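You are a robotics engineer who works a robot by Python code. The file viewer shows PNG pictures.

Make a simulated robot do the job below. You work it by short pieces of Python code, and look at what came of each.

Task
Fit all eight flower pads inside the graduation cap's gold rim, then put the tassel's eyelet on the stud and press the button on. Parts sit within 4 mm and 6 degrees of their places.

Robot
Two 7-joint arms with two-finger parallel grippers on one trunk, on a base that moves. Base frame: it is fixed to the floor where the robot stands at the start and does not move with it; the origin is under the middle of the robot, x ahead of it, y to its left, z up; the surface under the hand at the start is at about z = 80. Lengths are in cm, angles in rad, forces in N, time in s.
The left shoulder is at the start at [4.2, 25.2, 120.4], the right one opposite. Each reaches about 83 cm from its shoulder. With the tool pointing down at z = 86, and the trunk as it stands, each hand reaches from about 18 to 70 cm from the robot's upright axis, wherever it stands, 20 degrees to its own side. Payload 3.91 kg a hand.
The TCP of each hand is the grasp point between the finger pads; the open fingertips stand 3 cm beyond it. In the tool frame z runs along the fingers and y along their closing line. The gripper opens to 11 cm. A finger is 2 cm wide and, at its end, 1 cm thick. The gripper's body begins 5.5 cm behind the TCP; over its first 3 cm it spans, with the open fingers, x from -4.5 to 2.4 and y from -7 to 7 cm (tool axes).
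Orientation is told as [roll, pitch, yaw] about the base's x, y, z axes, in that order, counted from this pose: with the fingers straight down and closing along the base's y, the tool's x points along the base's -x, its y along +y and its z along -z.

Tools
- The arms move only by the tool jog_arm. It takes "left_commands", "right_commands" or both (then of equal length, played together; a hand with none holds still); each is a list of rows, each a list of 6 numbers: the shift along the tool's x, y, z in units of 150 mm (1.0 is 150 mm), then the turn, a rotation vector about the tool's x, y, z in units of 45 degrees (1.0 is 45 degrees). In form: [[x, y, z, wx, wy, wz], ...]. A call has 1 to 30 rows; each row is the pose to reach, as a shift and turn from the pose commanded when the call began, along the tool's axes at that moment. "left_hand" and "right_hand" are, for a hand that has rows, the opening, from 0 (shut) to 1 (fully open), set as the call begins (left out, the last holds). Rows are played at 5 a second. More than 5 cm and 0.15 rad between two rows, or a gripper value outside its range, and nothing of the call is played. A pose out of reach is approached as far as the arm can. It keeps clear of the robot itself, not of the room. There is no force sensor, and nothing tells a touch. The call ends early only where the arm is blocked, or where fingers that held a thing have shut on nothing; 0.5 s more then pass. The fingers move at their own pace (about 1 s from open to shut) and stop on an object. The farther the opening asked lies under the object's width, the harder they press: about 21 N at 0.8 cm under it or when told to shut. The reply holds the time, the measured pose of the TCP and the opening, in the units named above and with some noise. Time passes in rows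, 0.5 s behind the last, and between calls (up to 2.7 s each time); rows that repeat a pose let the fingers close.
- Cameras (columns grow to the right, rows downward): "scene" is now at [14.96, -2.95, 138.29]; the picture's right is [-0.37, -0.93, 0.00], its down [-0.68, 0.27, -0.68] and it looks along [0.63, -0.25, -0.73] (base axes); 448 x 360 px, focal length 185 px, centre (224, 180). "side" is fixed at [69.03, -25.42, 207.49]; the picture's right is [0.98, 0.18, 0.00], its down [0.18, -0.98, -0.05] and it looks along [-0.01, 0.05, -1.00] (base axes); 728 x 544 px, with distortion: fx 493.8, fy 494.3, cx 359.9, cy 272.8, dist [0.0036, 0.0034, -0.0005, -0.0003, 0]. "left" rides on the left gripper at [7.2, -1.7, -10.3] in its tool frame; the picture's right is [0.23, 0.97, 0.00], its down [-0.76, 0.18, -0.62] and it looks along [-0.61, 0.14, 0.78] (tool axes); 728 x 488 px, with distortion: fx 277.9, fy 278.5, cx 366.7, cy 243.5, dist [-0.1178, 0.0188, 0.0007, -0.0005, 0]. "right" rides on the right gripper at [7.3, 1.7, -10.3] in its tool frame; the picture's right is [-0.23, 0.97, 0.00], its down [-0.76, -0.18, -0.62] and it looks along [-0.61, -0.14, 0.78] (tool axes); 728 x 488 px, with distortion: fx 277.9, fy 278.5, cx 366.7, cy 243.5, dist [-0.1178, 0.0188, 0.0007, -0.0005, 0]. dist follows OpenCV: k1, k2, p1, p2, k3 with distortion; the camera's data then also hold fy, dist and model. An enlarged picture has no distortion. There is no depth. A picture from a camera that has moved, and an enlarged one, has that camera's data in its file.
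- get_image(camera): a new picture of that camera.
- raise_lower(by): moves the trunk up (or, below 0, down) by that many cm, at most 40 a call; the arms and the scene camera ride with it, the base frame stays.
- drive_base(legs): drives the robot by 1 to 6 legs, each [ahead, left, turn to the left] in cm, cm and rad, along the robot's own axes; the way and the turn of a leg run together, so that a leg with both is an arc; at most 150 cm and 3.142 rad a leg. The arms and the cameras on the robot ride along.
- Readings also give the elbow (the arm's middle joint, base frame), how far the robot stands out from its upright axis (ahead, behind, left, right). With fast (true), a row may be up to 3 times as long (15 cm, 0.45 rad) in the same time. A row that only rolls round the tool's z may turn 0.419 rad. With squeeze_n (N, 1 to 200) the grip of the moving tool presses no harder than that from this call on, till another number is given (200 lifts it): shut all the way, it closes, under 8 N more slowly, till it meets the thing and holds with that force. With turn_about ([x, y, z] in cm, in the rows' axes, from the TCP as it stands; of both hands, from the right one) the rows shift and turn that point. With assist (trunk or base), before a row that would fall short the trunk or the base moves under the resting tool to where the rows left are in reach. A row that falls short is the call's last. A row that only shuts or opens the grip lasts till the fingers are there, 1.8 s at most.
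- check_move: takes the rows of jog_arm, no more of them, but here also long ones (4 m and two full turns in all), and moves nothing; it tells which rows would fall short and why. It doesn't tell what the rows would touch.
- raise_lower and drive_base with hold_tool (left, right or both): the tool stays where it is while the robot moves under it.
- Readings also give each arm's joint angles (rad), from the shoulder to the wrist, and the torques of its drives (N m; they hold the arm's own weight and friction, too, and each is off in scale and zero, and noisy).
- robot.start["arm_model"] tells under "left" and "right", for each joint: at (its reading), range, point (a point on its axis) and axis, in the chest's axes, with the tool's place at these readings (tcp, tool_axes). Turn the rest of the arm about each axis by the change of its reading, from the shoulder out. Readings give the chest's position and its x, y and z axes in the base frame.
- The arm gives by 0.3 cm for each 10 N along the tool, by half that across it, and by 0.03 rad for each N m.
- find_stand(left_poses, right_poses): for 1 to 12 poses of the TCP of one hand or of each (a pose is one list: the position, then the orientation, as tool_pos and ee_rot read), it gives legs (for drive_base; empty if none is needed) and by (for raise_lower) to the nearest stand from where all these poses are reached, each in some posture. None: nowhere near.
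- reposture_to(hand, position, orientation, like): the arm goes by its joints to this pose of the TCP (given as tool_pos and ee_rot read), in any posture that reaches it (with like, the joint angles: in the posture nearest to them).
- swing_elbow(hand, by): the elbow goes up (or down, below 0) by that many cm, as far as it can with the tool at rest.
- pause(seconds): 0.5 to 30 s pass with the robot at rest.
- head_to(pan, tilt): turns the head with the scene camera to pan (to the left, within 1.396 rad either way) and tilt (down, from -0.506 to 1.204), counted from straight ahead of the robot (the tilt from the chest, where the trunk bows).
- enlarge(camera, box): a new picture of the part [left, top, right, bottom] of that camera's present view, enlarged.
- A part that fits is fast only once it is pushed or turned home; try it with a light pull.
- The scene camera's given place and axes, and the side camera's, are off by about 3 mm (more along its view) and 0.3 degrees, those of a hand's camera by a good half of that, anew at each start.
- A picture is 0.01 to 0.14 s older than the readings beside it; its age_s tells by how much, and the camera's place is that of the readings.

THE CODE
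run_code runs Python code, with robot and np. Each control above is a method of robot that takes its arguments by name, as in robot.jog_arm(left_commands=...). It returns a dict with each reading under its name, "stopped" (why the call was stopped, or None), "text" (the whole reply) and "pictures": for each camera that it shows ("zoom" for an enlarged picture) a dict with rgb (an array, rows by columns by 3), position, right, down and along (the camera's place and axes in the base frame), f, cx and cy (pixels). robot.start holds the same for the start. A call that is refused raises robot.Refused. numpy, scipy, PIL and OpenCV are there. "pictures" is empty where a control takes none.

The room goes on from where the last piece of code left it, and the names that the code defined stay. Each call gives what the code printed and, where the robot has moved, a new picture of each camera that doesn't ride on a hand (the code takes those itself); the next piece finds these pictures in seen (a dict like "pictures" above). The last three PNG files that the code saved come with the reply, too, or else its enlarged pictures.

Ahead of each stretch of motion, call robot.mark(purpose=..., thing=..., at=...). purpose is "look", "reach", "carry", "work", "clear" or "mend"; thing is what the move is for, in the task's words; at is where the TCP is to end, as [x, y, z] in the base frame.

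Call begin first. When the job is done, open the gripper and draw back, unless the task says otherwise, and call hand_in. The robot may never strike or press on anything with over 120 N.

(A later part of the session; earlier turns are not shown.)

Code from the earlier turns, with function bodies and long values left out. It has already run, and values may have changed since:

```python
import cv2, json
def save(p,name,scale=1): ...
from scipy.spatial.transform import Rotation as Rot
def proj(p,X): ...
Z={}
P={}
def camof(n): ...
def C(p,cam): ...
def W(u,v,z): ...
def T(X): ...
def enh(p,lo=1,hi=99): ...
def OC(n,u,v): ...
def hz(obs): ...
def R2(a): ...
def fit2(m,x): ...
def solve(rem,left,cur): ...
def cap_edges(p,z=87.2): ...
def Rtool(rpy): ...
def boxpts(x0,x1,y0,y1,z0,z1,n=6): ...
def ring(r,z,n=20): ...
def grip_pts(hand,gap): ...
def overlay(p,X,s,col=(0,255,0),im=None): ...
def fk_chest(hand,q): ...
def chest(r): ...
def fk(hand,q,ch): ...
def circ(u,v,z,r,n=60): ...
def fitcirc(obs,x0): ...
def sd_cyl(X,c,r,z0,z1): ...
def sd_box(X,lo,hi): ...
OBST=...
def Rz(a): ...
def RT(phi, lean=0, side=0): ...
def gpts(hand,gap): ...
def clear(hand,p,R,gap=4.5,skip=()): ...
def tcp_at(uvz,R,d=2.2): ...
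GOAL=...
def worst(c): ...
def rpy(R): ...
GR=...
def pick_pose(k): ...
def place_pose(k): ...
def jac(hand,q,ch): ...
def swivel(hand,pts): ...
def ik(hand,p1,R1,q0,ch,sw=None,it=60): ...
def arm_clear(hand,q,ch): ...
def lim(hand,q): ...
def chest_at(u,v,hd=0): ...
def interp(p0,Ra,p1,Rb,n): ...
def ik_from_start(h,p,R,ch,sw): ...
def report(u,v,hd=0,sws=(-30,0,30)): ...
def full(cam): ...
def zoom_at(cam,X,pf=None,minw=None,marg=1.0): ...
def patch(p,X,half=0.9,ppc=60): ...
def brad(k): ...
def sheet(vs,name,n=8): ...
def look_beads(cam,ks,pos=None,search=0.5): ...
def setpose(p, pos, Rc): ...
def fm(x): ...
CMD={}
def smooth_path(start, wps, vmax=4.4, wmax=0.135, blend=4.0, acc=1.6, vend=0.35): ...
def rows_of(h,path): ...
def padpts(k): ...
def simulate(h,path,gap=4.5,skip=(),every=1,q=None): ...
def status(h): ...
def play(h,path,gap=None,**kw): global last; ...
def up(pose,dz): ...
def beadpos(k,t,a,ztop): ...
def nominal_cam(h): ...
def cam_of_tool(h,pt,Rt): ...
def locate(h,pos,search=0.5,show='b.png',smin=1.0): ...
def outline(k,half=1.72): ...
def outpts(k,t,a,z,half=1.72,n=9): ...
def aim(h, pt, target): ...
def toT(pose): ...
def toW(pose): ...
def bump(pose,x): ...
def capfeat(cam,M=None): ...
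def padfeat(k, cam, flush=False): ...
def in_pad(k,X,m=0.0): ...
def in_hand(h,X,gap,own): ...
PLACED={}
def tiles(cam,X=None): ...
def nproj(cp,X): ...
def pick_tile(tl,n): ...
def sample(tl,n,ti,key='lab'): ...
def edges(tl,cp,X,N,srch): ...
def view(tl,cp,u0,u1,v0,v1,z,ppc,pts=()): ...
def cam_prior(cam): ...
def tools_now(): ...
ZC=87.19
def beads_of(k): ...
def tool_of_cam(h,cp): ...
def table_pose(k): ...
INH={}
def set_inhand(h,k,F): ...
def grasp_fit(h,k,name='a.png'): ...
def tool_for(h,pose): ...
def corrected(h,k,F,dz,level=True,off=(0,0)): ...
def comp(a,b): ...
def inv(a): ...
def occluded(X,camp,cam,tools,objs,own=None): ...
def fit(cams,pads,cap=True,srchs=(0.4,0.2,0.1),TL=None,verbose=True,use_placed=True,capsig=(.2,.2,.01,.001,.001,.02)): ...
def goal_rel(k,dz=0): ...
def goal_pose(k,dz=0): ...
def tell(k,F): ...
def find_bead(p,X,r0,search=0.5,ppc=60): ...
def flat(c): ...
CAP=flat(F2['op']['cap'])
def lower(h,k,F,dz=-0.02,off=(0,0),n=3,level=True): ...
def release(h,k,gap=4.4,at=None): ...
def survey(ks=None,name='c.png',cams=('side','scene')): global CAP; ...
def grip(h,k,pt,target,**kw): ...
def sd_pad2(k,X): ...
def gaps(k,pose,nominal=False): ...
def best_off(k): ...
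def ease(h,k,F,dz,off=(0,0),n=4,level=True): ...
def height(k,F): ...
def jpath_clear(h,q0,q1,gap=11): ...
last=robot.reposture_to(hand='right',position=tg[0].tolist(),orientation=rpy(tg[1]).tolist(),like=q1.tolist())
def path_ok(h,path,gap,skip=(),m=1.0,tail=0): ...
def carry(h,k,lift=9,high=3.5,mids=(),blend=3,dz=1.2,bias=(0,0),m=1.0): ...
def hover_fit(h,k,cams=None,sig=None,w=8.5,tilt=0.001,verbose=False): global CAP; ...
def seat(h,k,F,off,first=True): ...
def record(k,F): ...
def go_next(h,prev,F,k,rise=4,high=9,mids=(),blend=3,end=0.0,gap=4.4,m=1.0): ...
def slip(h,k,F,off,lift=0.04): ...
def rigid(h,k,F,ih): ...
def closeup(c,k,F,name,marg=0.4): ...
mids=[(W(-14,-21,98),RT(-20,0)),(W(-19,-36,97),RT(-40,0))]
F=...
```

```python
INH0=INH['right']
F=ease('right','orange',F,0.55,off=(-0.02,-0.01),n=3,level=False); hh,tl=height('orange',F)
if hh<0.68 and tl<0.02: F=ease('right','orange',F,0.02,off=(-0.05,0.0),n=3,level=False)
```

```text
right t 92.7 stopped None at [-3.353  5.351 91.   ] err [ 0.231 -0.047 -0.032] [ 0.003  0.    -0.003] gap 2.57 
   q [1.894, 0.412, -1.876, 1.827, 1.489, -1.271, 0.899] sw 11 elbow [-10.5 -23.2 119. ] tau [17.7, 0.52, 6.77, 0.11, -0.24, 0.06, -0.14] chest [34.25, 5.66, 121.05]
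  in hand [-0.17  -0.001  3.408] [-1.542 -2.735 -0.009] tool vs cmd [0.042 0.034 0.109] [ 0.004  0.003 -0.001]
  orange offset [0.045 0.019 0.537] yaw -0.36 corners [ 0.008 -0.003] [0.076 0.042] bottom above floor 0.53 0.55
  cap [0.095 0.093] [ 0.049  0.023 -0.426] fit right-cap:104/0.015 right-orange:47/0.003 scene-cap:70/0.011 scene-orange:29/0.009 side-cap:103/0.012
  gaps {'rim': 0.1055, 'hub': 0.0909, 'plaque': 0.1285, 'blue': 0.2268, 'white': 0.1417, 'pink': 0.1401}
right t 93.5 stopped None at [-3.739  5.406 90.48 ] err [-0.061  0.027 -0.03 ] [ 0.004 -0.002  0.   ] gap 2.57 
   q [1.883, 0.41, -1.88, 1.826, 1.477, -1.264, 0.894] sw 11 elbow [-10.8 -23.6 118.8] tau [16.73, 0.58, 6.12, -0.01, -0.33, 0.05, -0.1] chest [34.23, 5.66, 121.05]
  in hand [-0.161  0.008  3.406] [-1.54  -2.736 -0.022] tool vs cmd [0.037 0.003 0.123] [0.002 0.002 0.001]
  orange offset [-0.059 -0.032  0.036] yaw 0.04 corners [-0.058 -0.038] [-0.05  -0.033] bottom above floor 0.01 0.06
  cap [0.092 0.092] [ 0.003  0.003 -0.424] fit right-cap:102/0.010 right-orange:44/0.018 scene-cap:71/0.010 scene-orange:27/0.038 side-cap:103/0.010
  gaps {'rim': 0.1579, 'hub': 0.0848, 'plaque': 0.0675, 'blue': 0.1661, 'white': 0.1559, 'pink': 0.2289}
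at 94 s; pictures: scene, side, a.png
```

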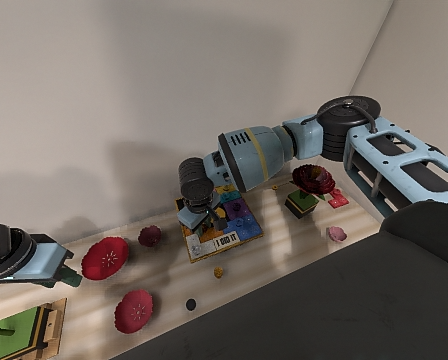

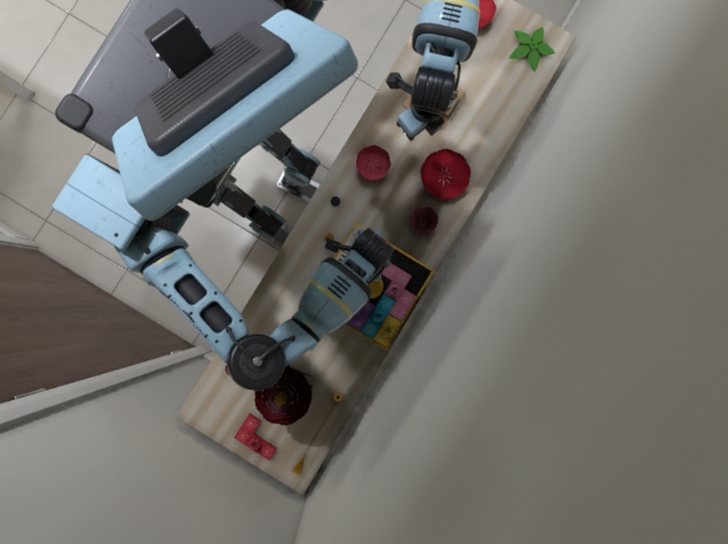

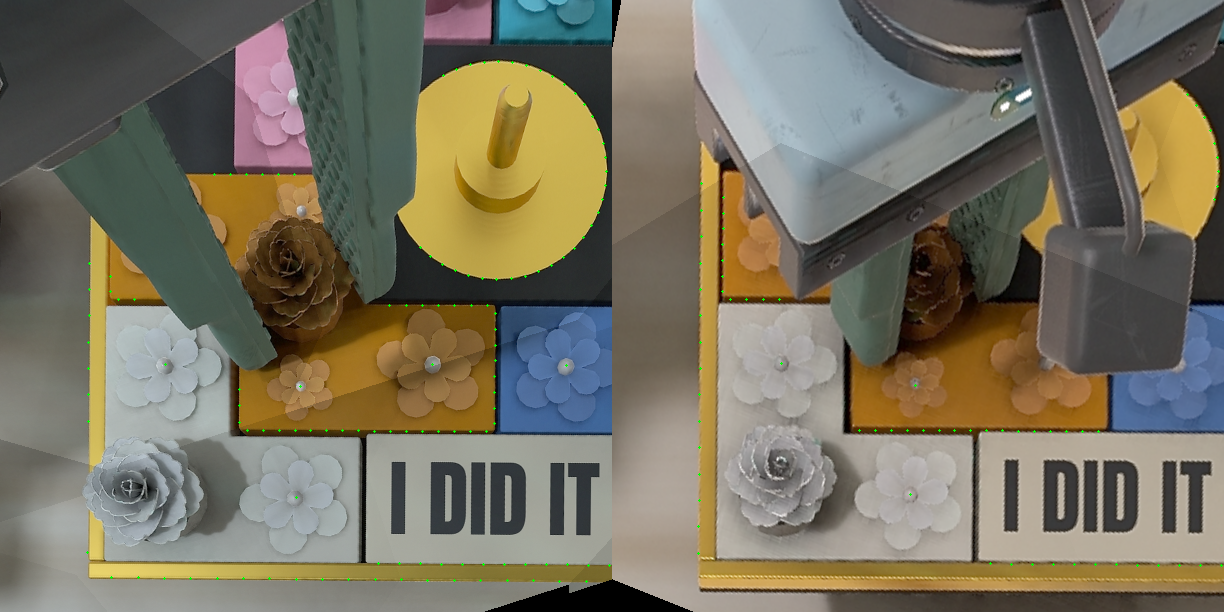

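```python
GR['red']=('right',-120,5); pk=pick_pose('red')
mids=[(W(-4,-22,106.5),RT(-50,0)),(W(-4.1,-42,106.5),RT(-108,5)),(W(-4.2,-48,102),RT(-120,5))]
pk,pt=go_next('right','orange',F,'red',mids=mids,high=12,blend=3.5,gap=4.2,m=1.5)
Fs=survey()
```

```text
rows 26 hand rwall 2.6 arm rwall 1.9 held - j6 0.32 sw 26 every row is in reach
right t 94.1 stopped None at [-3.575  5.426 90.42 ] err [ 0.103  0.047 -0.09 ] [ 0.    -0.002  0.001] gap 4.16 
   q [1.883, 0.41, -1.883, 1.826, 1.473, -1.264, 0.895] sw 11 elbow [-10.2 -23.1 118.6] tau [17.38, 1.38, 7.4, -0.02, -0.1, 0.03, -0.15] chest [34.24, 5.66, 121.05]
right t 100.1 stopped None at [ -4.199 -48.583  84.12 ] err [ 0.085 -0.024 -0.015] [ 0.001 -0.002 -0.001] gap 4.16 
   q [1.864, 1.278, -2.089, 1.299, 1.639, -1.077, 2.121] sw 26 elbow [-29.7 -43.9 118.4] tau [11.98, 1.17, 5.48, -2.04, -0.19, 0.02, -0.15] chest [34.24, 5.69, 120.95]
  right [-0.06   0.055  0.009  0.     0.002 -0.002] red:79/0.003 red_b1:2/0.028 red_b3:2/0.015
  red at [ -4.379 -48.727  80.82 ] yaw -1.58 normal [-0. -0.] sd [0.02  0.02  0.01  0.002 0.002 0.003]
  tool off the grasp [-0.055  0.071 -0.051]
  side [ 0. -0.  0. -0. -0. -0.] cap:210/0.010 pi_b1:2/0.009 pi_b2:2/0.003 pi_b3:2/0.002 pi_b4:2/0.007 cy_b1:2/0.004 cy_b2:2/0.001 blue_b1:2/0.001 blue_b2:2/0.005 blue_b3:2/0.001 blue_b4:2/0.004 pur_b1:2/0.008 pur_b2:2/0.004 pur_b3:2/0.012 pur_b4:2/0.006 wh_b1:2/0.010 wh_b2:2/0.008 ye_b1:2/0.004 ye_b2:2/0.000 or_b1:2/0.003 or_b2:2/0.002 or_b3:2/0.004 or_b4:2/0.002
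  scene [-0.081  0.011  0.031 -0.    -0.001  0.   ] cap:171/0.013 pi_b1:2/0.003 pi_b2:2/0.004 pi_b3:2/0.003 pi_b4:2/0.003 cy_b1:2/0.002 cy_b2:2/0.005 blue_b1:2/0.004 blue_b2:2/0.005 blue_b3:2/0.002 blue_b4:2/0.007 pur_b1:2/0.002 pur_b2:2/0.005 pur_b3:2/0.005 pur_b4:2/0.005 wh_b1:2/0.008 wh_b2:2/0.008 ye_b1:2/0.007 ye_b2:2/0.004 or_b1:2/0.003 or_b2:2/0.005 or_b4:2/0.010
  cap at [ 0.097  0.093 87.196] turn deg [ 0.017  0.122 -0.421]
  pink at [ 5.553  1.978 87.187] yaw -90.75 normal [ 0.002 -0.001] sd [0.01  0.009 0.016 0.004 0.004 0.001]
  cyan at [ 5.461 -5.315 87.183] yaw -90.48 normal [-0.    -0.002] sd [0.011 0.01  0.018 0.004 0.006 0.002]
  blue at [-5.388 -5.349 87.185] yaw -0.43 normal [-0.001  0.001] sd [0.009 0.01  0.018 0.004 0.005 0.001]
  purple at [-0.057 -7.067 87.189] yaw -0.27 normal [ 0.001 -0.002] sd [0.01  0.009 0.016 0.004 0.004 0.002]
  white at [-8.929  9.224 87.172] yaw 89.61 normal [ 0.001 -0.002] sd [0.018 0.017 0.026 0.006 0.006 0.005]
  yellow at [ 9.067 -7.112 87.161] yaw -89.73 normal [0. 0.] sd [0.012 0.01  0.018 0.005 0.006 0.003]
  orange at [-3.486  5.481 87.179] yaw 89.78 normal [-0.001  0.001] sd [0.01  0.009 0.018 0.004 0.005 0.002]
  pink offset [0.042 0.125 0.002] yaw -0.33 corners [0.011 0.094] [0.073 0.156] bottom above floor -0.0 0.0
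  cyan offset [ 0.004  0.032 -0.001] yaw -0.06 corners [-0.     0.031] [0.011 0.035] bottom above floor -0.01 0.01
  blue offset [-0.045 -0.082 -0.021] yaw -0.01 corners [-0.043 -0.083] [-0.041 -0.082] bottom above floor -0.04 -0.01
  purple offset [-0.101  0.038 -0.005] yaw 0.15 corners [-0.11  0.03] [-0.091  0.049] bottom above floor -0.01 0.0
  white offset [-0.092  0.064 -0.047] yaw 0.03 corners [-0.092  0.064] [-0.089  0.067] bottom above floor -0.05 -0.04
  yellow offset [ 0.023  0.061 -0.014] yaw 0.69 corners [-0.018  0.039] [0.067 0.082] bottom above floor -0.02 -0.01
  orange offset [-0.022 -0.039 -0.026] yaw 0.20 corners [-0.038 -0.052] [-0.001 -0.028] bottom above floor -0.04 -0.01
at 100 s; pictures: scene, side, b.png, c.png
```

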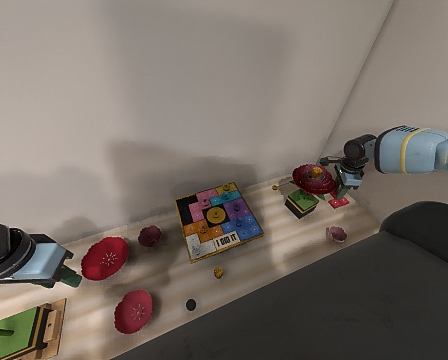

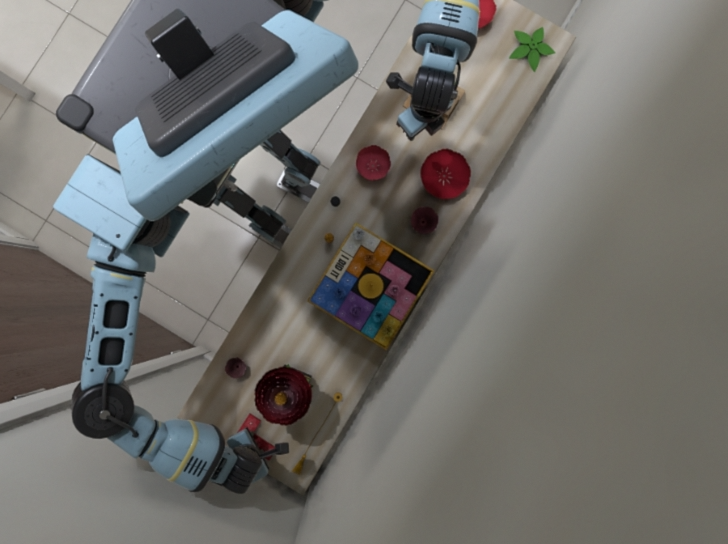

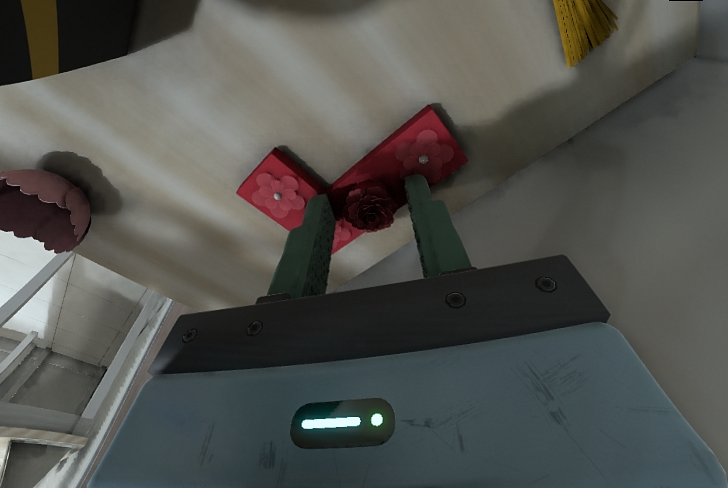

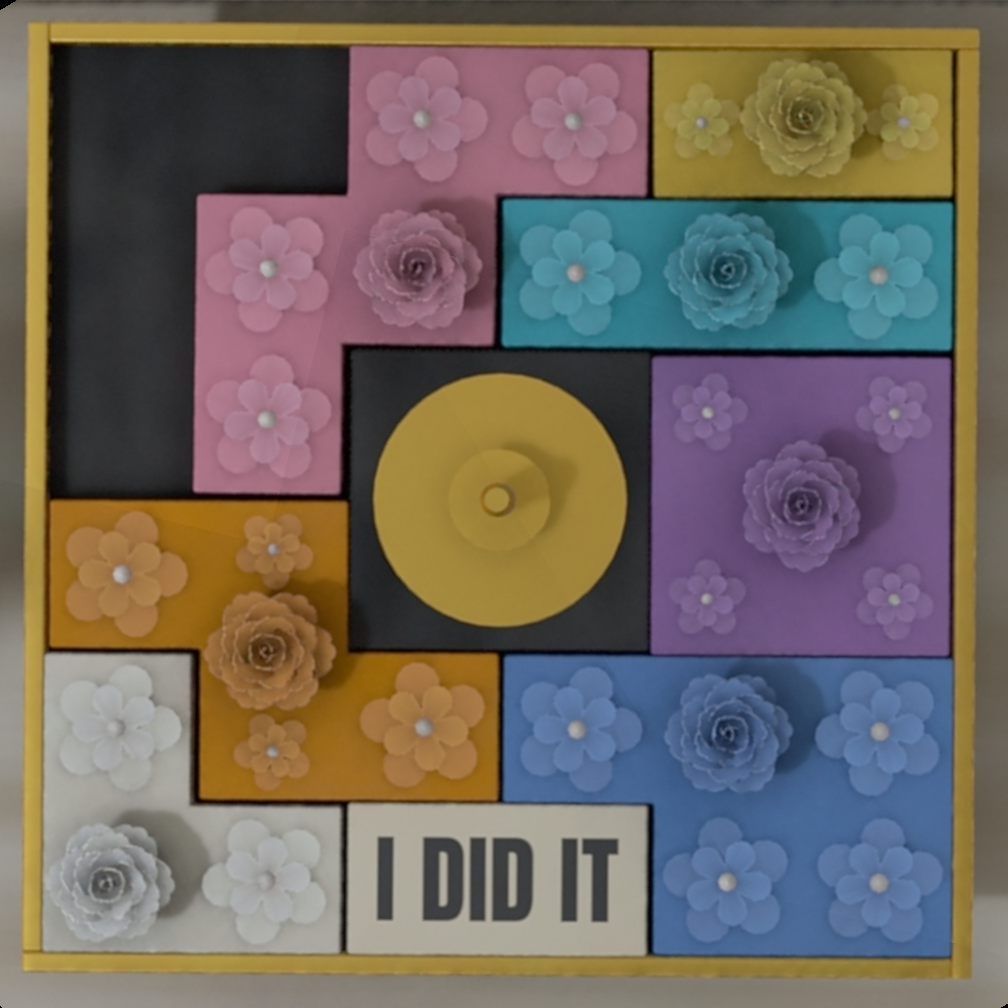

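```python
play('right',[CMD['right']],gap=1.3,squeeze_n=15); F=grasp_fit('right','red','b.png'); INH0=INH['right']
assert last['right_finger_gap']>2.3
def red_pose(h0,du,dv,s=1.0):
    n=np.array([-0.08*s,-0.12*s,1]); n/=np.linalg.norm(n); ax=np.cross([0,0,1],n); Rt_=Rot.from_rotvec(ax).as_matrix()
    return comp(CAP,(np.array([5.4+du,9+dv,ZC-0.8+h0])+0.8*n,Rt_@Rz(np.pi)))
hv=tool_for('right',red_pose(1.7,0.3,0.35)); c=CMD['right']
mids=[(W(-4.2,-48.3,104),RT(-120,5)),(W(-4.1,-42,107.7),RT(-106,5)),(W(-3,-24,107.5),RT(-55,5)),(W(2,-5,102),RT(10,5))]
path=smooth_path(c,[up(c,10)]+mids+[up(hv,5),hv],blend=3.5)
if path_ok('right',path,2.6,tail=3,m=1.5):
    robot.mark(purpose='carry',thing='red flower pad',at=tool_for('right',goal_pose('red'))[0].tolist()); play('right',path)
    F=hover_fit('right','red')
else: simulate('right',path,2.6)
```

```text
right t 101.6 stopped None at [ -4.181 -48.576  84.12 ] err [ 0.104 -0.017 -0.015] [ 0.001 -0.002 -0.001] gap 2.56 
   q [1.862, 1.278, -2.087, 1.3, 1.637, -1.077, 2.121] sw 26 elbow [-30.2 -43.9 118.4] tau [12.14, 1.37, 5.48, -1.53, -0.18, -0.09, -0.17] chest [34.25, 5.69, 120.95]
  right [-0.01   0.022  0.005 -0.     0.001 -0.   ] red:77/0.003 red_b1:2/0.028 red_b3:2/0.016
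  red at [ -4.374 -48.74   80.82 ] yaw -1.47 normal [-0.001 -0.001] sd [0.079 0.079 0.02  0.003 0.003 0.004]
  in hand [ 0.043 -0.004  3.265] [-2.66  -1.579  0.116] tool vs cmd [ 0.031  0.027 -0.059] [-0.    -0.001 -0.001]
rows 32 hand rwall 2.6 arm rwall 1.9 held flower 3.1 j6 0.29 sw 10 right hand would fall short: row 15, 16 (row 15: joint 3, 7 at its end (1 is at the shoulder); short by 2.1 cm and 2.985 rad; another posture of the arm reaches the last pose; with assist the robot looks for a place from which the rows are in reach)
0 [ -4.3 -48.6  85.2] sw 25 j3 0.48 | hand rwall 2.6 | arm rwall 2.2 | held rwall 5.0 
1 [ -4.3 -48.6  87.9] sw 21 j3 0.50 | hand rwall 2.6 | arm rwall 2.1 | held rwall 5.0 
2 [ -4.3 -48.6  92. ] sw 16 j3 0.53 | hand rwall 2.6 | arm rwall 1.9 | held rwall 5.0 
3 [ -4.3 -48.5  96.4] sw 10 j3 0.57 | hand rwall 2.6 | arm rwall 1.9 | held rwall 5.0 
4 [ -4.2 -48.4 100.7] sw 5 j6 0.46 | hand rwall 2.8 | arm rwall 1.9 | held rwall 5.2 
5 [ -4.2 -46.8 104.7] sw 1 j6 0.35 | hand rwall 4.5 | arm rwall 3.0 | held flower 5.9 
6 [ -4.1 -43.4 106.8] sw -1 j6 0.30 | hand flower 7.9 | arm rwall 4.2 | held flower 5.4 
7 [ -4.  -40.4 107.7] sw -2 j6 0.29 | hand flower 6.8 | arm rwall 4.3 | held flower 4.6 
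8 [ -3.8 -37.6 107.7] sw -1 j6 0.30 | hand flower 5.3 | arm rwall 4.5 | held flower 3.9 
9 [ -3.7 -34.9 107.6] sw -0 j6 0.32 | hand flower 4.7 | arm rwall 4.7 | held flower 3.8 
10 [ -3.5 -32.2 107.6] sw 1 j6 0.34 | hand flower 4.7 | arm rwall 5.1 | held flower 3.7 
11 [ -3.3 -29.5 107.6] sw 2 j6 0.36 | hand flower 4.7 | arm rwall 5.5 | held flower 3.7 
12 [ -3.2 -26.8 107.5] sw 3 j6 0.38 | hand flower 4.7 | arm rwall 6.1 | held flower 3.7 
13 [ -2.9 -24.2 107.4] sw 4 j6 0.40 | hand flower 4.9 | arm rwall 6.8 | held flower 3.5 
14 [ -2.4 -21.9 106.9] sw 5 j6 0.44 | hand flower 5.6 | arm rwall 7.6 | held flower 3.1 
15 [ -1.8 -19.6 106.2] sw 6 j6 0.47 | hand flower 6.6 | arm rwall 8.5 | held flower 4.0 
16 [ -1.3 -17.4 105.6] sw 7 j6 0.50 | hand flower 7.8 | arm rwall 9.6 | held flower 4.8 
17 [ -0.7 -15.1 104.9] sw 8 j4 0.53 | hand flower 9.4 | arm rwall 10.7 | held flower 5.9 
18 [ -0.1 -12.9 104.3] sw 9 j4 0.55 | hand back 10.3 | arm rwall 12.0 | held flower 6.8 
19 [  0.5 -10.7 103.6] sw 10 j4 0.57 | hand back 9.8 | arm rwall 13.4 | held flower 8.1 
20 [  1.1  -8.4 103. ] sw 10 j4 0.60 | hand back 9.4 | arm back 12.8 | held back 9.2 
21 [  1.7  -6.2 102.3] sw 11 j6 0.63 | hand back 8.7 | arm back 12.1 | held back 8.1 
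22 [  2.2  -4.  101.6] sw 11 j6 0.65 | hand back 8.0 | arm back 11.4 | held back 7.1 
23 [  2.8  -2.  100.9] sw 11 j4 0.68 | hand back 7.6 | arm back 10.9 | held back 6.2 
24 [  3.3   0.1 100.2] sw 11 j4 0.71 | hand back 7.1 | arm back 10.4 | held back 5.5 
25 [ 3.8  2.1 99.5] sw 11 j4 0.75 | hand back 6.2 | arm back 9.9 | held back 4.8 
26 [ 4.3  4.1 98.7] sw 10 j3 0.78 | hand back 5.3 | arm back 9.4 | held back 4.2 
27 [ 4.8  6.2 98. ] sw 10 j3 0.79 | hand back 4.6 | arm back 8.8 | held back 3.7 
28 [ 5.2  7.9 97.1] sw 9 j3 0.79 | hand back 4.0 | arm back 8.3 | held roses 3.3 
29 [ 5.4  8.7 94.7] sw 9 j3 0.77 | hand back 3.7 | arm back 8.1 | held roses 1.9 
30 [ 5.4  8.7 92.9] sw 10 j3 0.76 | hand cap 2.5 | arm back 8.1 | held cap 1.1 
31 [ 5.4  8.7 92.1] sw 10 j3 0.75 | hand cap 1.7 | arm back 8.1 | held cap 0.3
at 102 s; pictures: scene, side, b.png
```

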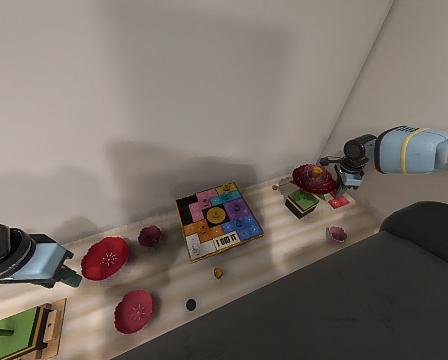

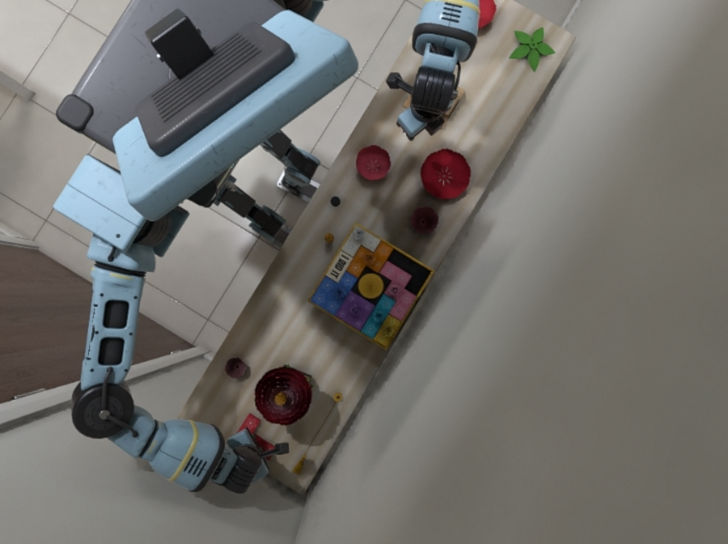

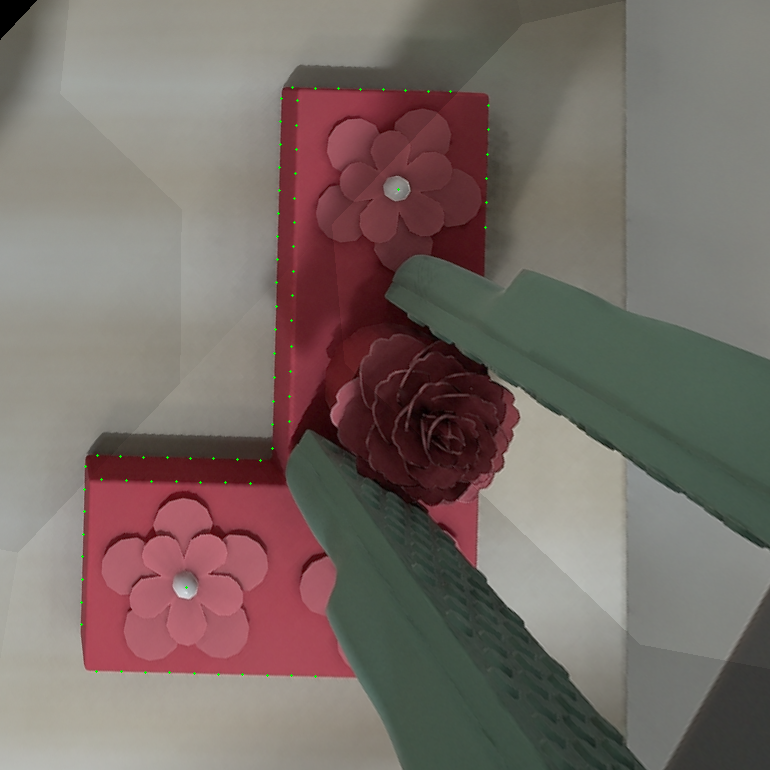

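```python
def rows_of(h,path):
    p0,Ra=CMD[h]; out=[]; prev=np.zeros(3)
    for p,R in path:
        rv=Rot.from_matrix(Ra.T@R).as_rotvec(); n=np.linalg.norm(rv)
        if n>1e-6:
            alt=rv*(n-2*np.pi)/n
            if np.linalg.norm(alt-prev)<np.linalg.norm(rv-prev): rv=alt
        prev=rv; out.append(np.r_[Ra.T@(p-p0)/15,rv/(np.pi/4)].tolist())
    return out
path=smooth_path(c,[up(c,10)]+mids+[up(hv,5),hv],blend=3.5,vmax=4.85,wmax=0.144)
rw=np.array(rows_of('right',path)); print(len(path),np.linalg.norm(np.diff(rw[:,3:],axis=0),axis=1).max()*np.pi/4,np.linalg.norm(np.diff(rw[:,:3],axis=0),axis=1).max()*15)
if len(path)<=30 and path_ok('right',path,2.6,tail=3,m=1.5):
    robot.mark(purpose='carry',thing='red flower pad',at=tool_for('right',goal_pose('red'))[0].tolist()); play('right',path)
    F=hover_fit('right','red')
```

```text
31 0.1415451236675374 4.712443417882353
at 102 s; pictures: none, as the robot has not moved
```

```python
path=smooth_path(c,[up(c,10)]+mids+[up(hv,5),hv],blend=3.5,vmax=4.9,wmax=0.146,acc=1.8)
rw=np.array(rows_of('right',path)); print(len(path),np.linalg.norm(np.diff(rw[:,3:],axis=0),axis=1).max()*np.pi/4,np.linalg.norm(np.diff(rw[:,:3],axis=0),axis=1).max()*15)
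if len(path)<=30 and path_ok('right',path,2.6,tail=3,m=1.5):
    robot.mark(purpose='carry',thing='red flower pad',at=tool_for('right',goal_pose('red'))[0].tolist()); play('right',path)
    F=hover_fit('right','red')
```

```text
30 0.14477811504509533 4.8052127413597585
rows 30 hand rwall 2.6 arm rwall 1.9 held flower 3.1 j6 0.29 sw 10 every row is in reach
right t 108.0 stopped None at [ 5.467  8.687 91.97 ] err [ 0.042 -0.026 -0.1  ] [-0.003  0.    -0.004] gap 2.56 
   q [1.848, 0.363, -1.799, 1.566, 1.471, -1.101, 0.168] sw 9 elbow [ -9.9 -21.8 118.2] tau [19.58, 1.28, 6.81, -0.1, -0.25, 0.2, -0.04] chest [34.17, 5.69, 121.08]
  in hand [0.048 0.008 3.281] [-2.653 -1.581  0.111] tool vs cmd [0.011 0.028 0.021] [-0.     0.001 -0.001]
  red offset [0.231 0.297 1.701] yaw -0.27 corners [0.279 0.326] [0.317 0.451] bottom above floor 1.06 2.36
  cap [0.096 0.083] [-0.003  0.044 -0.435] fit right-cap:45/0.006 right-red:77/0.004 scene-cap:119/0.013 scene-red:36/0.008 side-cap:80/0.005 side-red:16/0.010
at 108 s; pictures: scene, side, a.png
```

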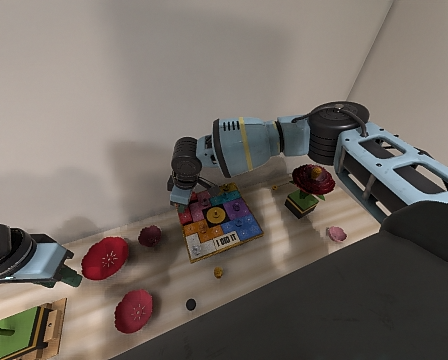

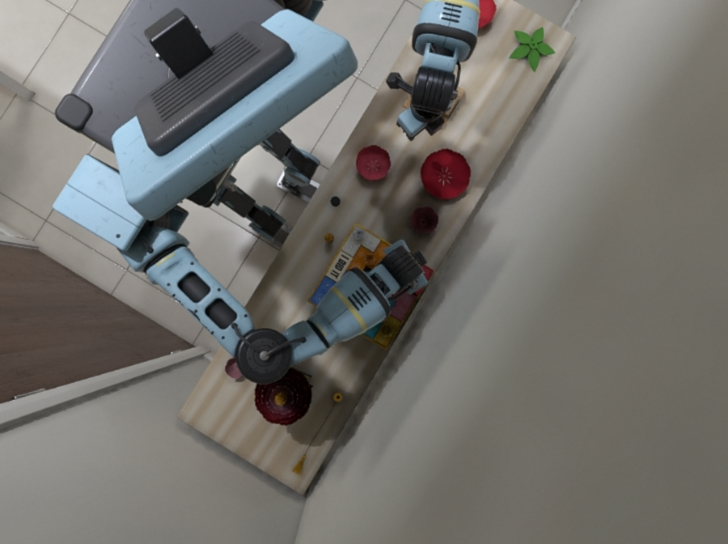

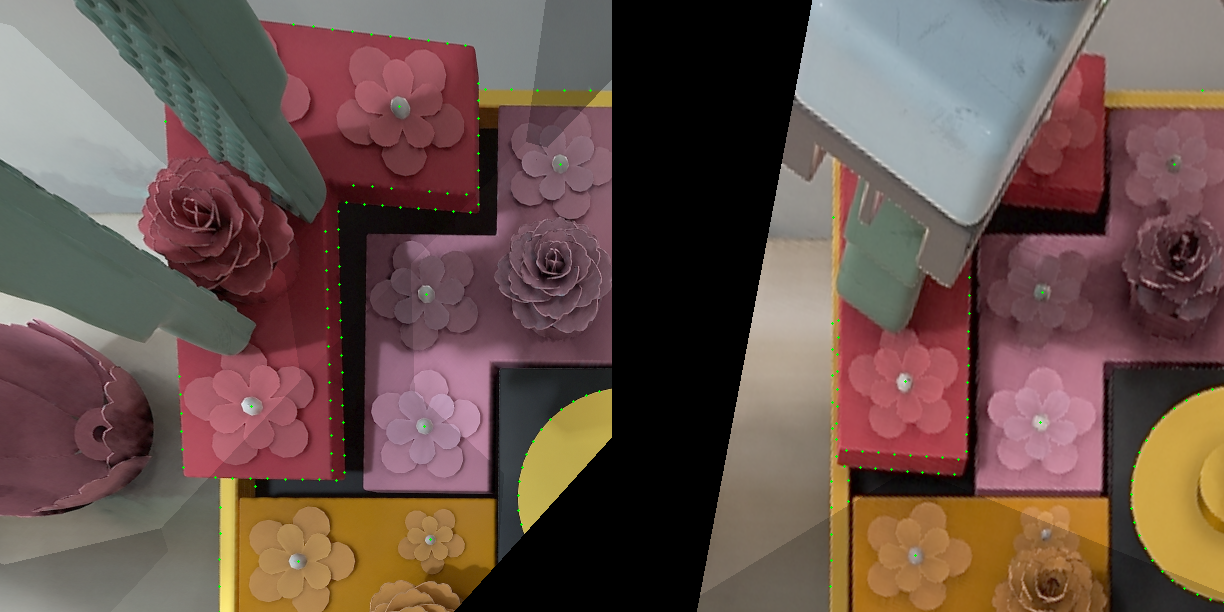

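```python
def cmd_for(h,F,pose):
    tp=tool_of_cam(h,F['cp'][h]); c=toT(CMD[h]); d=toT(tool_for(h,pose)); return toW((c[0]+d[0]-tp[0],d[1]@tp[1].T@c[1]))
INH0=INH['right']
seq=[(1.4,.27,.33),(1.12,.25,.3),(1.12,.22,.27),(1.12,.1,.12),(1.12,0,-0.02),(1.12,-0.06,-0.08)]
play('right',[cmd_for('right',F,red_pose(*s)) for s in seq])
def joint_fit(h,k,loose):
    global CAP
    pads={k:(comp(toT(nominal_cam(h)[1:]),INH[h]),[.2,.2,.15,.03,.03,.03],False)}; pads.update({j:(comp(CAP,PLACED[j]),[.1,.1,.01,.002,.002,.02],True) for j in loose})
    F=fit([h,'scene','side'],pads,capsig=(.1,.1,.008,.001,.001,.01)); set_inhand(h,k,F); CAP=flat(F['op']['cap']); tell(k,F)
    for j in loose: tell(j,F); record(j,F)
    print('  gaps',gaps(k,comp(inv(F['op']['cap']),F['op'][k]))); u,v=GOAL[k][0]; w=8.5
    save(np.concatenate([view(F['TL'][c],F['cp'][c],u-w,u+w,v-w,v+w,ZC,36,F['pts'][c]) for c in (h,'scene')],1),'a.png'); return F
F=joint_fit('right','red',['pink'])
```

```text
right t 109.4 stopped None at [ 4.983  8.276 91.52 ] err [-0.098  0.046  0.034] [-0.001  0.005  0.002] gap 2.56 
   q [1.84, 0.38, -1.799, 1.58, 1.47, -1.096, 0.157] sw 8 elbow [-10.4 -22.3 117.8] tau [19.93, 1.06, 6.87, 0.03, -0.24, 0.18, -0.12] chest [34.16, 5.69, 121.08]
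  right [-0.084 -0.017  0.045  0.001  0.001 -0.   ] cap:47/0.006 red:68/0.010 red_b1:2/0.016 red_b3:2/0.016 pi_b1:2/0.004 pi_b2:2/0.002 pi_b3:2/0.004 pi_b4:2/0.002 cy_b1:2/0.009 wh_b2:2/0.010 ye_b1:2/0.008 or_b3:2/0.005 or_b4:2/0.006
  scene [-0.037  0.008  0.049 -0.    -0.     0.   ] cap:127/0.011 red:33/0.012 red_b3:2/0.013 pi_b1:2/0.005 pi_b2:2/0.016 cy_b2:2/0.002 blue_b1:2/0.004 blue_b2:2/0.005 blue_b3:2/0.002 blue_b4:2/0.003 pur_b1:2/0.004 pur_b2:2/0.013 pur_b3:2/0.007 pur_b4:2/0.005 wh_b1:2/0.010 wh_b2:2/0.009 ye_b2:2/0.004 or_b1:2/0.009 or_b2:2/0.007 or_b4:2/0.008
  side [ 0.  0. -0.  0. -0. -0.] cap:84/0.007 red:16/0.013 pi_b4:2/0.010 wh_b1:2/0.010 wh_b2:2/0.008 ye_b1:2/0.004 ye_b2:2/0.007 or_b2:2/0.003
  cap at [ 0.095  0.087 87.188] turn deg [-0.017  0.04  -0.428]
  red at [ 5.36   8.826 88.394] yaw -179.88 normal [-0.075 -0.118] sd [0.013 0.011 0.017 0.005 0.003 0.002]
  pink at [ 5.523  1.819 87.191] yaw -89.98 normal [ 0.    -0.001] sd [0.011 0.011 0.009 0.002 0.002 0.001]
  in hand [0.047 0.013 3.283] [-2.655 -1.579  0.111] tool vs cmd [-0.048 -0.019  0.117] [-0.001  0.006  0.003]
  red offset [-0.201 -0.223  1.212] yaw 0.29 corners [-0.173 -0.144] [-0.096 -0.087] bottom above floor 0.61 1.83
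  pink offset [ 0.015 -0.028  0.007] yaw 0.44 corners [-0.026 -0.069] [0.056 0.014] bottom above floor 0.0 0.01
  gaps {'rim': 0.2307, 'pink': 0.0171, 'orange': 0.0165}
at 109 s; pictures: scene, side, a.png
```

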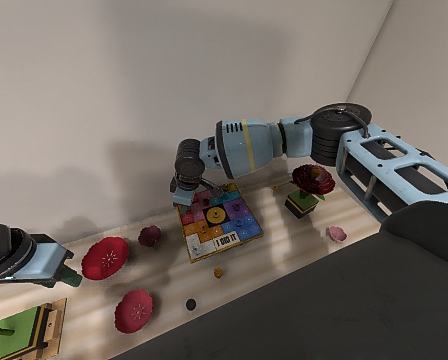

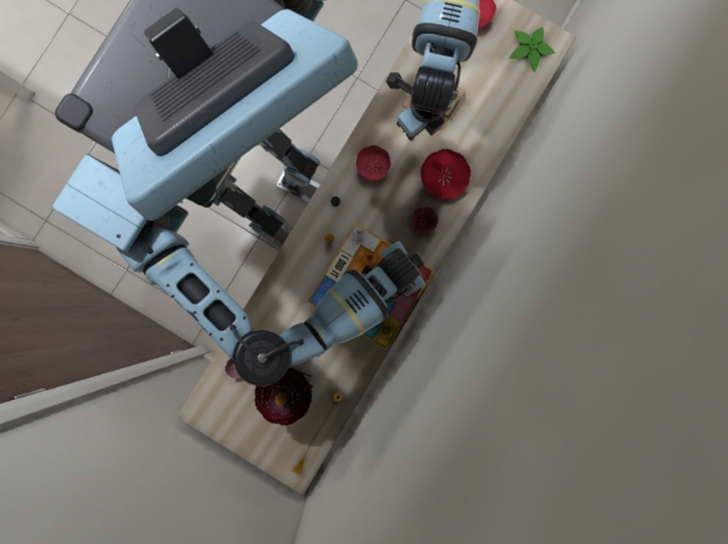

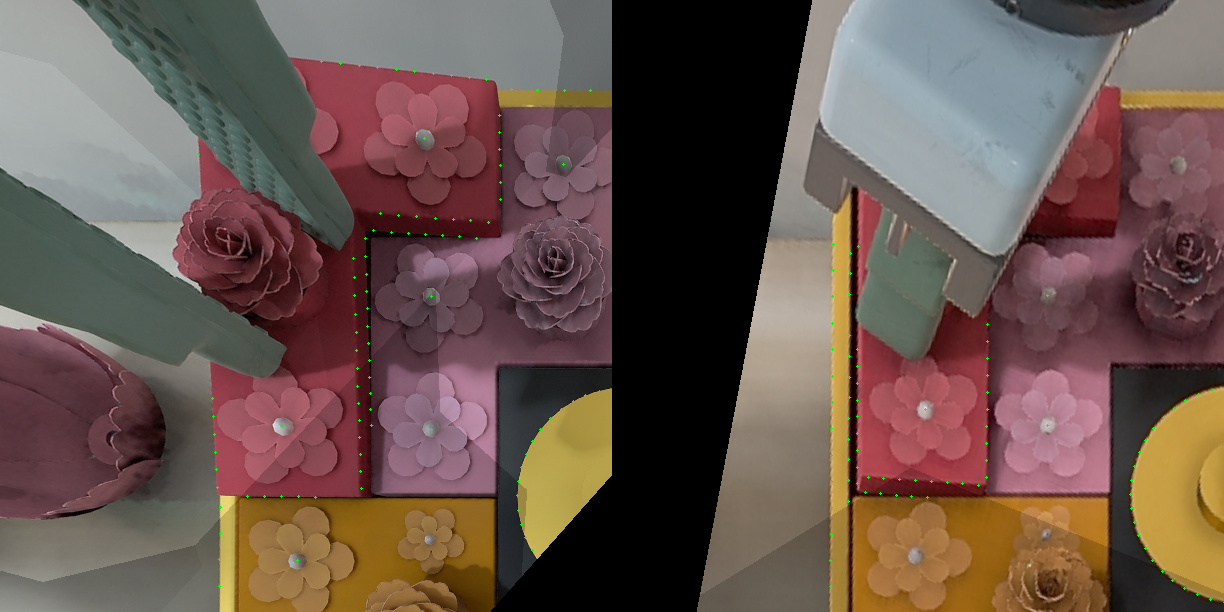

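```python
seq=[(0.5+0.66*s,-0.04-0.05*s,-0.04-0.05*s,s) for s in(0.8,0.6,0.4,0.2,0.0)]
play('right',[cmd_for('right',F,red_pose(*s)) for s in seq])
F=hover_fit('right','red'); print(gaps('red',comp(inv(F['op']['cap']),F['op']['red']))); hh,tl=height('red',F)
if hh<0.65 and tl<0.025: F=ease('right','red',F,0.02,off=(-0.02,-0.01),n=3,level=False)
```

```text
right t 110.7 stopped None at [ 5.478  8.799 90.82 ] err [-0.007  0.002 -0.027] [ 0.004 -0.    -0.001] gap 2.56 
   q [1.859, 0.278, -1.833, 1.449, 1.555, -1.201, 0.117] sw 11 elbow [ -9.6 -19.  118.1] tau [20.05, 0.54, 6.77, -0.57, -0.25, 0.1, -0.07] chest [34.15, 5.72, 120.99]
  in hand [0.054 0.005 3.282] [-2.654 -1.582  0.108] tool vs cmd [ 0.017 -0.036  0.104] [0.005 0.003 0.   ]
  red offset [ 0.038 -0.045  0.497] yaw -0.23 corners [ 0.021 -0.06 ] [ 0.049 -0.017] bottom above floor 0.46 0.54
  cap [0.096 0.083] [-0.01   0.048 -0.431] fit right-cap:50/0.003 right-red:38/0.011 scene-cap:119/0.016 scene-red:38/0.006 side-cap:72/0.005 side-red:2/0.040
{'rim': 0.0759, 'pink': 0.0504, 'orange': 0.1839}
right t 111.7 stopped None at [ 5.306  8.829 90.43 ] err [-0.122 -0.003  0.052] [ 0.005 -0.002 -0.005] gap 2.56 
   q [1.852, 0.276, -1.834, 1.447, 1.546, -1.196, 0.12] sw 11 elbow [ -9.5 -19.2 117.9] tau [19.85, 0.63, 6.77, -0.38, -0.31, 0.2, -0.12] chest [34.14, 5.72, 120.99]
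  in hand [0.115 0.096 3.211] [-2.64  -1.585  0.085] tool vs cmd [-0.004  0.047  0.19 ] [ 0.005  0.002 -0.003]
  red offset [-0.148  0.057  0.177] yaw -0.62 corners [-0.187  0.004] [-0.108  0.12 ] bottom above floor 0.04 0.32
  cap [0.096 0.084] [-0.005  0.058 -0.424] fit right-cap:57/0.003 right-red:46/0.013 scene-cap:116/0.014 scene-red:37/0.025 side-cap:74/0.006 side-red:2/0.092
  gaps {'rim': 0.0054, 'pink': -0.0659, 'orange': 0.0036}
at 112 s; pictures: scene, side, a.png
```

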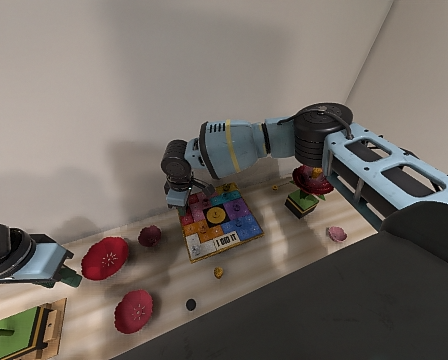

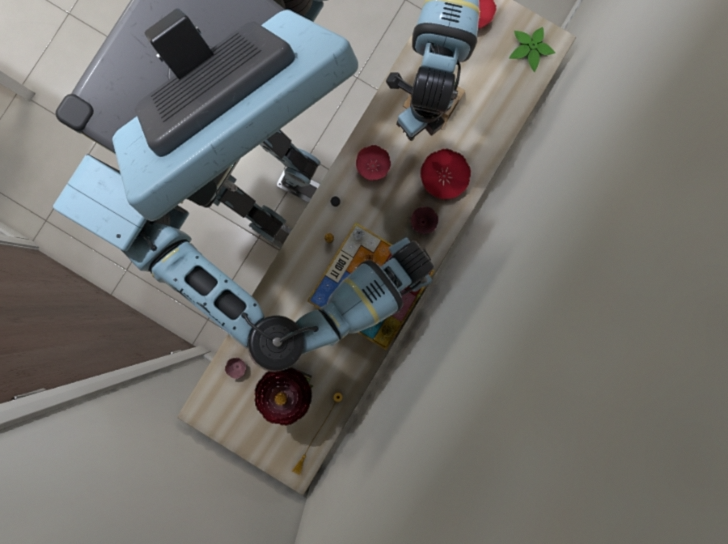

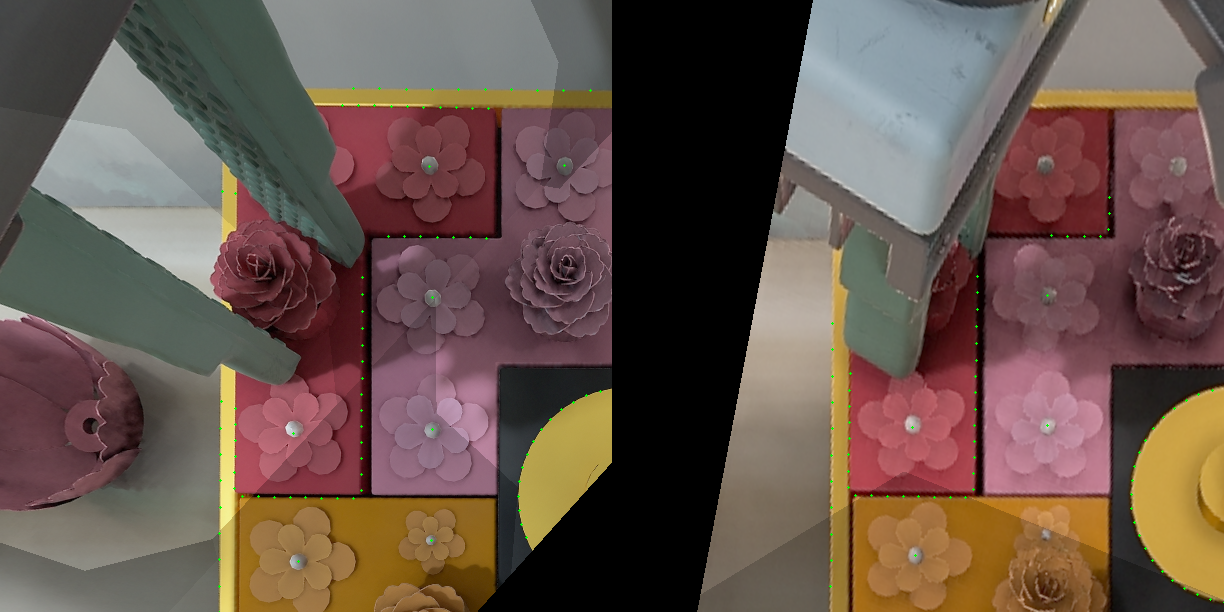

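```python
F=rigid('right','red',F,INH0); record('red',F)
E=T(P['eye']); Bt=T(P['btn']); print(E,Bt)
def crop(p,X,c,half=1.9,px=480,gam=0.7):
    d=c-p['position']; d/=np.linalg.norm(d); a=np.array(p['right'])-d*(d@p['right']); a/=np.linalg.norm(a); b=np.cross(d,a); ppc=px/2/half
    im,_=patch(p,c,half,ppc); im=np.ascontiguousarray((255*(im[:px,:px]/255)**gam).astype(np.uint8)); n=int(half*ppc)
    r=X-p['position']; Y=p['position']+r*(((c-p['position'])@d)/(r@d))[:,None]-c
    for y in Y: cv2.circle(im,(int(round(n+y@a*ppc)),int(round(n+y@b*ppc))),1,(0,255,0),-1)
    return cv2.resize(im,(px,px))
X=np.r_[circ(*E[:2],80.8,1.1,25),circ(*E[:2],80.8,0.46,13),circ(*E[:2],80.02,1.1,25)]
ims=[crop(C(Z[n],camof(n)),X,W(*E[:2],80.5)) for n in('tas','tasS','L3')]
X=np.r_[circ(*Bt[:2],81.1,1.3,25),circ(*Bt[:2],80.02,1.3,25)]
im2=[crop(C(Z[n],camof(n)),X,W(*Bt[:2],80.6),gam=0.5) for n in('yellow','btnS','R3')]
save(np.concatenate([np.concatenate(ims,1),np.concatenate(im2,1)],0),'a.png')
```

```text
red offset [-0.037  0.08   0.114] yaw -0.20 corners [-0.051  0.066] [-0.026  0.104] bottom above floor 0.08 0.15
  gaps {'rim': 0.0214, 'pink': 0.0692, 'orange': 0.1101}
[  7.544 -28.161  80.788] [-19.019  14.252  81.084]
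at 112 s; pictures: a.png
```

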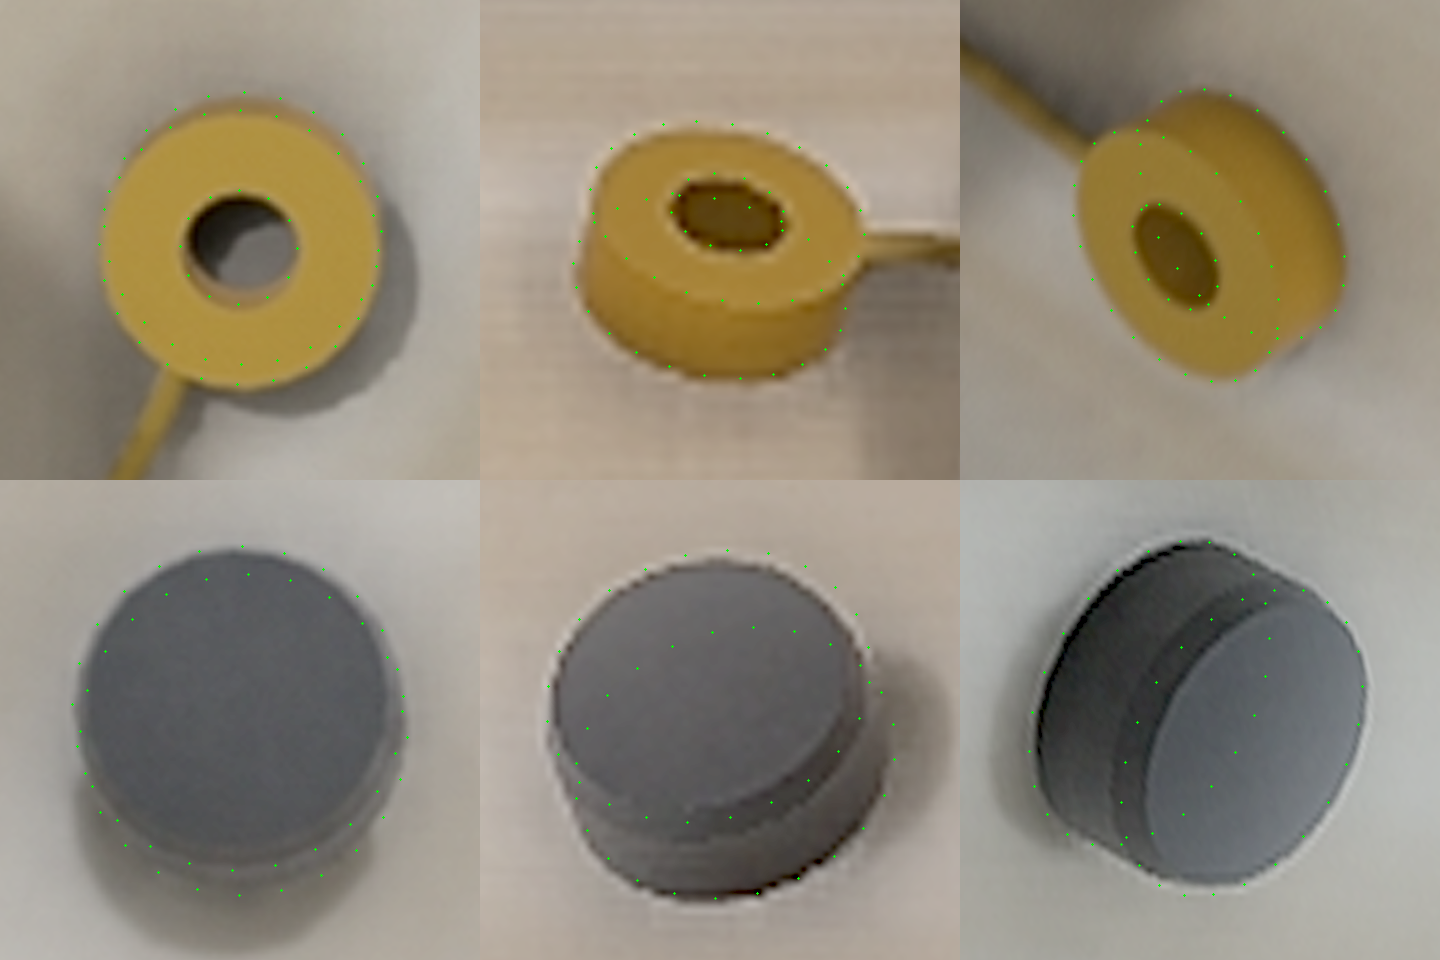

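```python
FC=np.array([-4.03,-31.35])
def flower_sd(X):
    d=np.min([sd_cyl(X,FC,r,z0,z1) for r,z0,z1 in((4.5,92.3,98.3),(5.6,93.2,97.6),(6.2,94,96.5),(6.6,94.8,96.3),(3.3,92,99),(1.4,85,99.8))],axis=0)
    for a in np.radians(44+72*np.arange(5)):
        for r,w in((3,1.7),(4.4,1.5),(5.5,1.0),(6.2,0.5)): d=np.minimum(d,sd_cyl(X,FC+r*np.array([np.cos(a),np.sin(a)]),w,91.3,93))
    return d
OBST['flower']=flower_sd
X=np.concatenate([circ(*FC,z,r,50) for r,z in((4.5,92.3),(5.6,93.2),(6.2,94),(6.6,94.8),(5.6,97.6))]+[circ(*(FC+r*np.array([np.cos(a),np.sin(a)])),92,w,12) for a in np.radians(44+72*np.arange(5)) for r,w in((4.4,1.5),(6.2,.5))])
z=zoom_at('left',W(*FC,95),marg=9,minw=60) if 0<proj(C(full('left'),'left'),W(*FC,95))[0] else None
save(overlay(C(Z['tasS'],'scene'),X,2.5),'a.png')
for phi in(-20,-25,-30,-35,-40,-45):
    print(phi,' | '.join('f%.1f b%.1f'%(c1['flower'],c1['back']) for c1 in [clear('right',tcp_at((*E[:2],80.95),RT(phi,lean)),RT(phi,lean),gap=4) for lean in(-2,0,2,5)]))
ch=chest(last); R=RT(-33,0); p=tcp_at((*E[:2],80.95),R)
for sw in(10,20,30,40,50):
    q,e=ik_from_start('right',p,R,ch,np.radians(sw)); print(sw,'j%d %.2f'%lim('right',q),worst(arm_clear('right',q,ch)),T(p+fk('right',q,ch)[3][5])-T(p))
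```

```text
-20 f1.1 b1.1 | f1.0 b1.8 | f0.9 b2.4 | f0.3 b2.8
-25 f1.8 b1.1 | f1.4 b1.8 | f1.1 b2.4 | f0.5 b2.8
-30 f1.5 b1.1 | f1.2 b1.8 | f1.0 b2.3 | f0.5 b2.7
-35 f1.2 b1.2 | f1.0 b1.8 | f0.8 b2.0 | f0.6 b2.3
-40 f1.0 b1.2 | f0.8 b1.5 | f0.7 b1.7 | f0.7 b2.0
-45 f0.8 b1.0 | f0.7 b1.3 | f0.7 b1.5 | f0.8 b1.8
10 j6 0.81 flower 0.1 [ 0.389 -0.921 -0.   ]
20 j3 0.63 flower 1.1 [ 0.39  -0.921 -0.   ]
30 j3 0.38 flower 1.8 [ 0.375 -0.927 -0.   ]
40 j3 0.17 flower 2.5 [ 0.34 -0.94 -0.  ]
50 j3 -0.03 flower 3.3 [ 0.28 -0.96 -0.  ]
at 112 s; pictures: a.png
```

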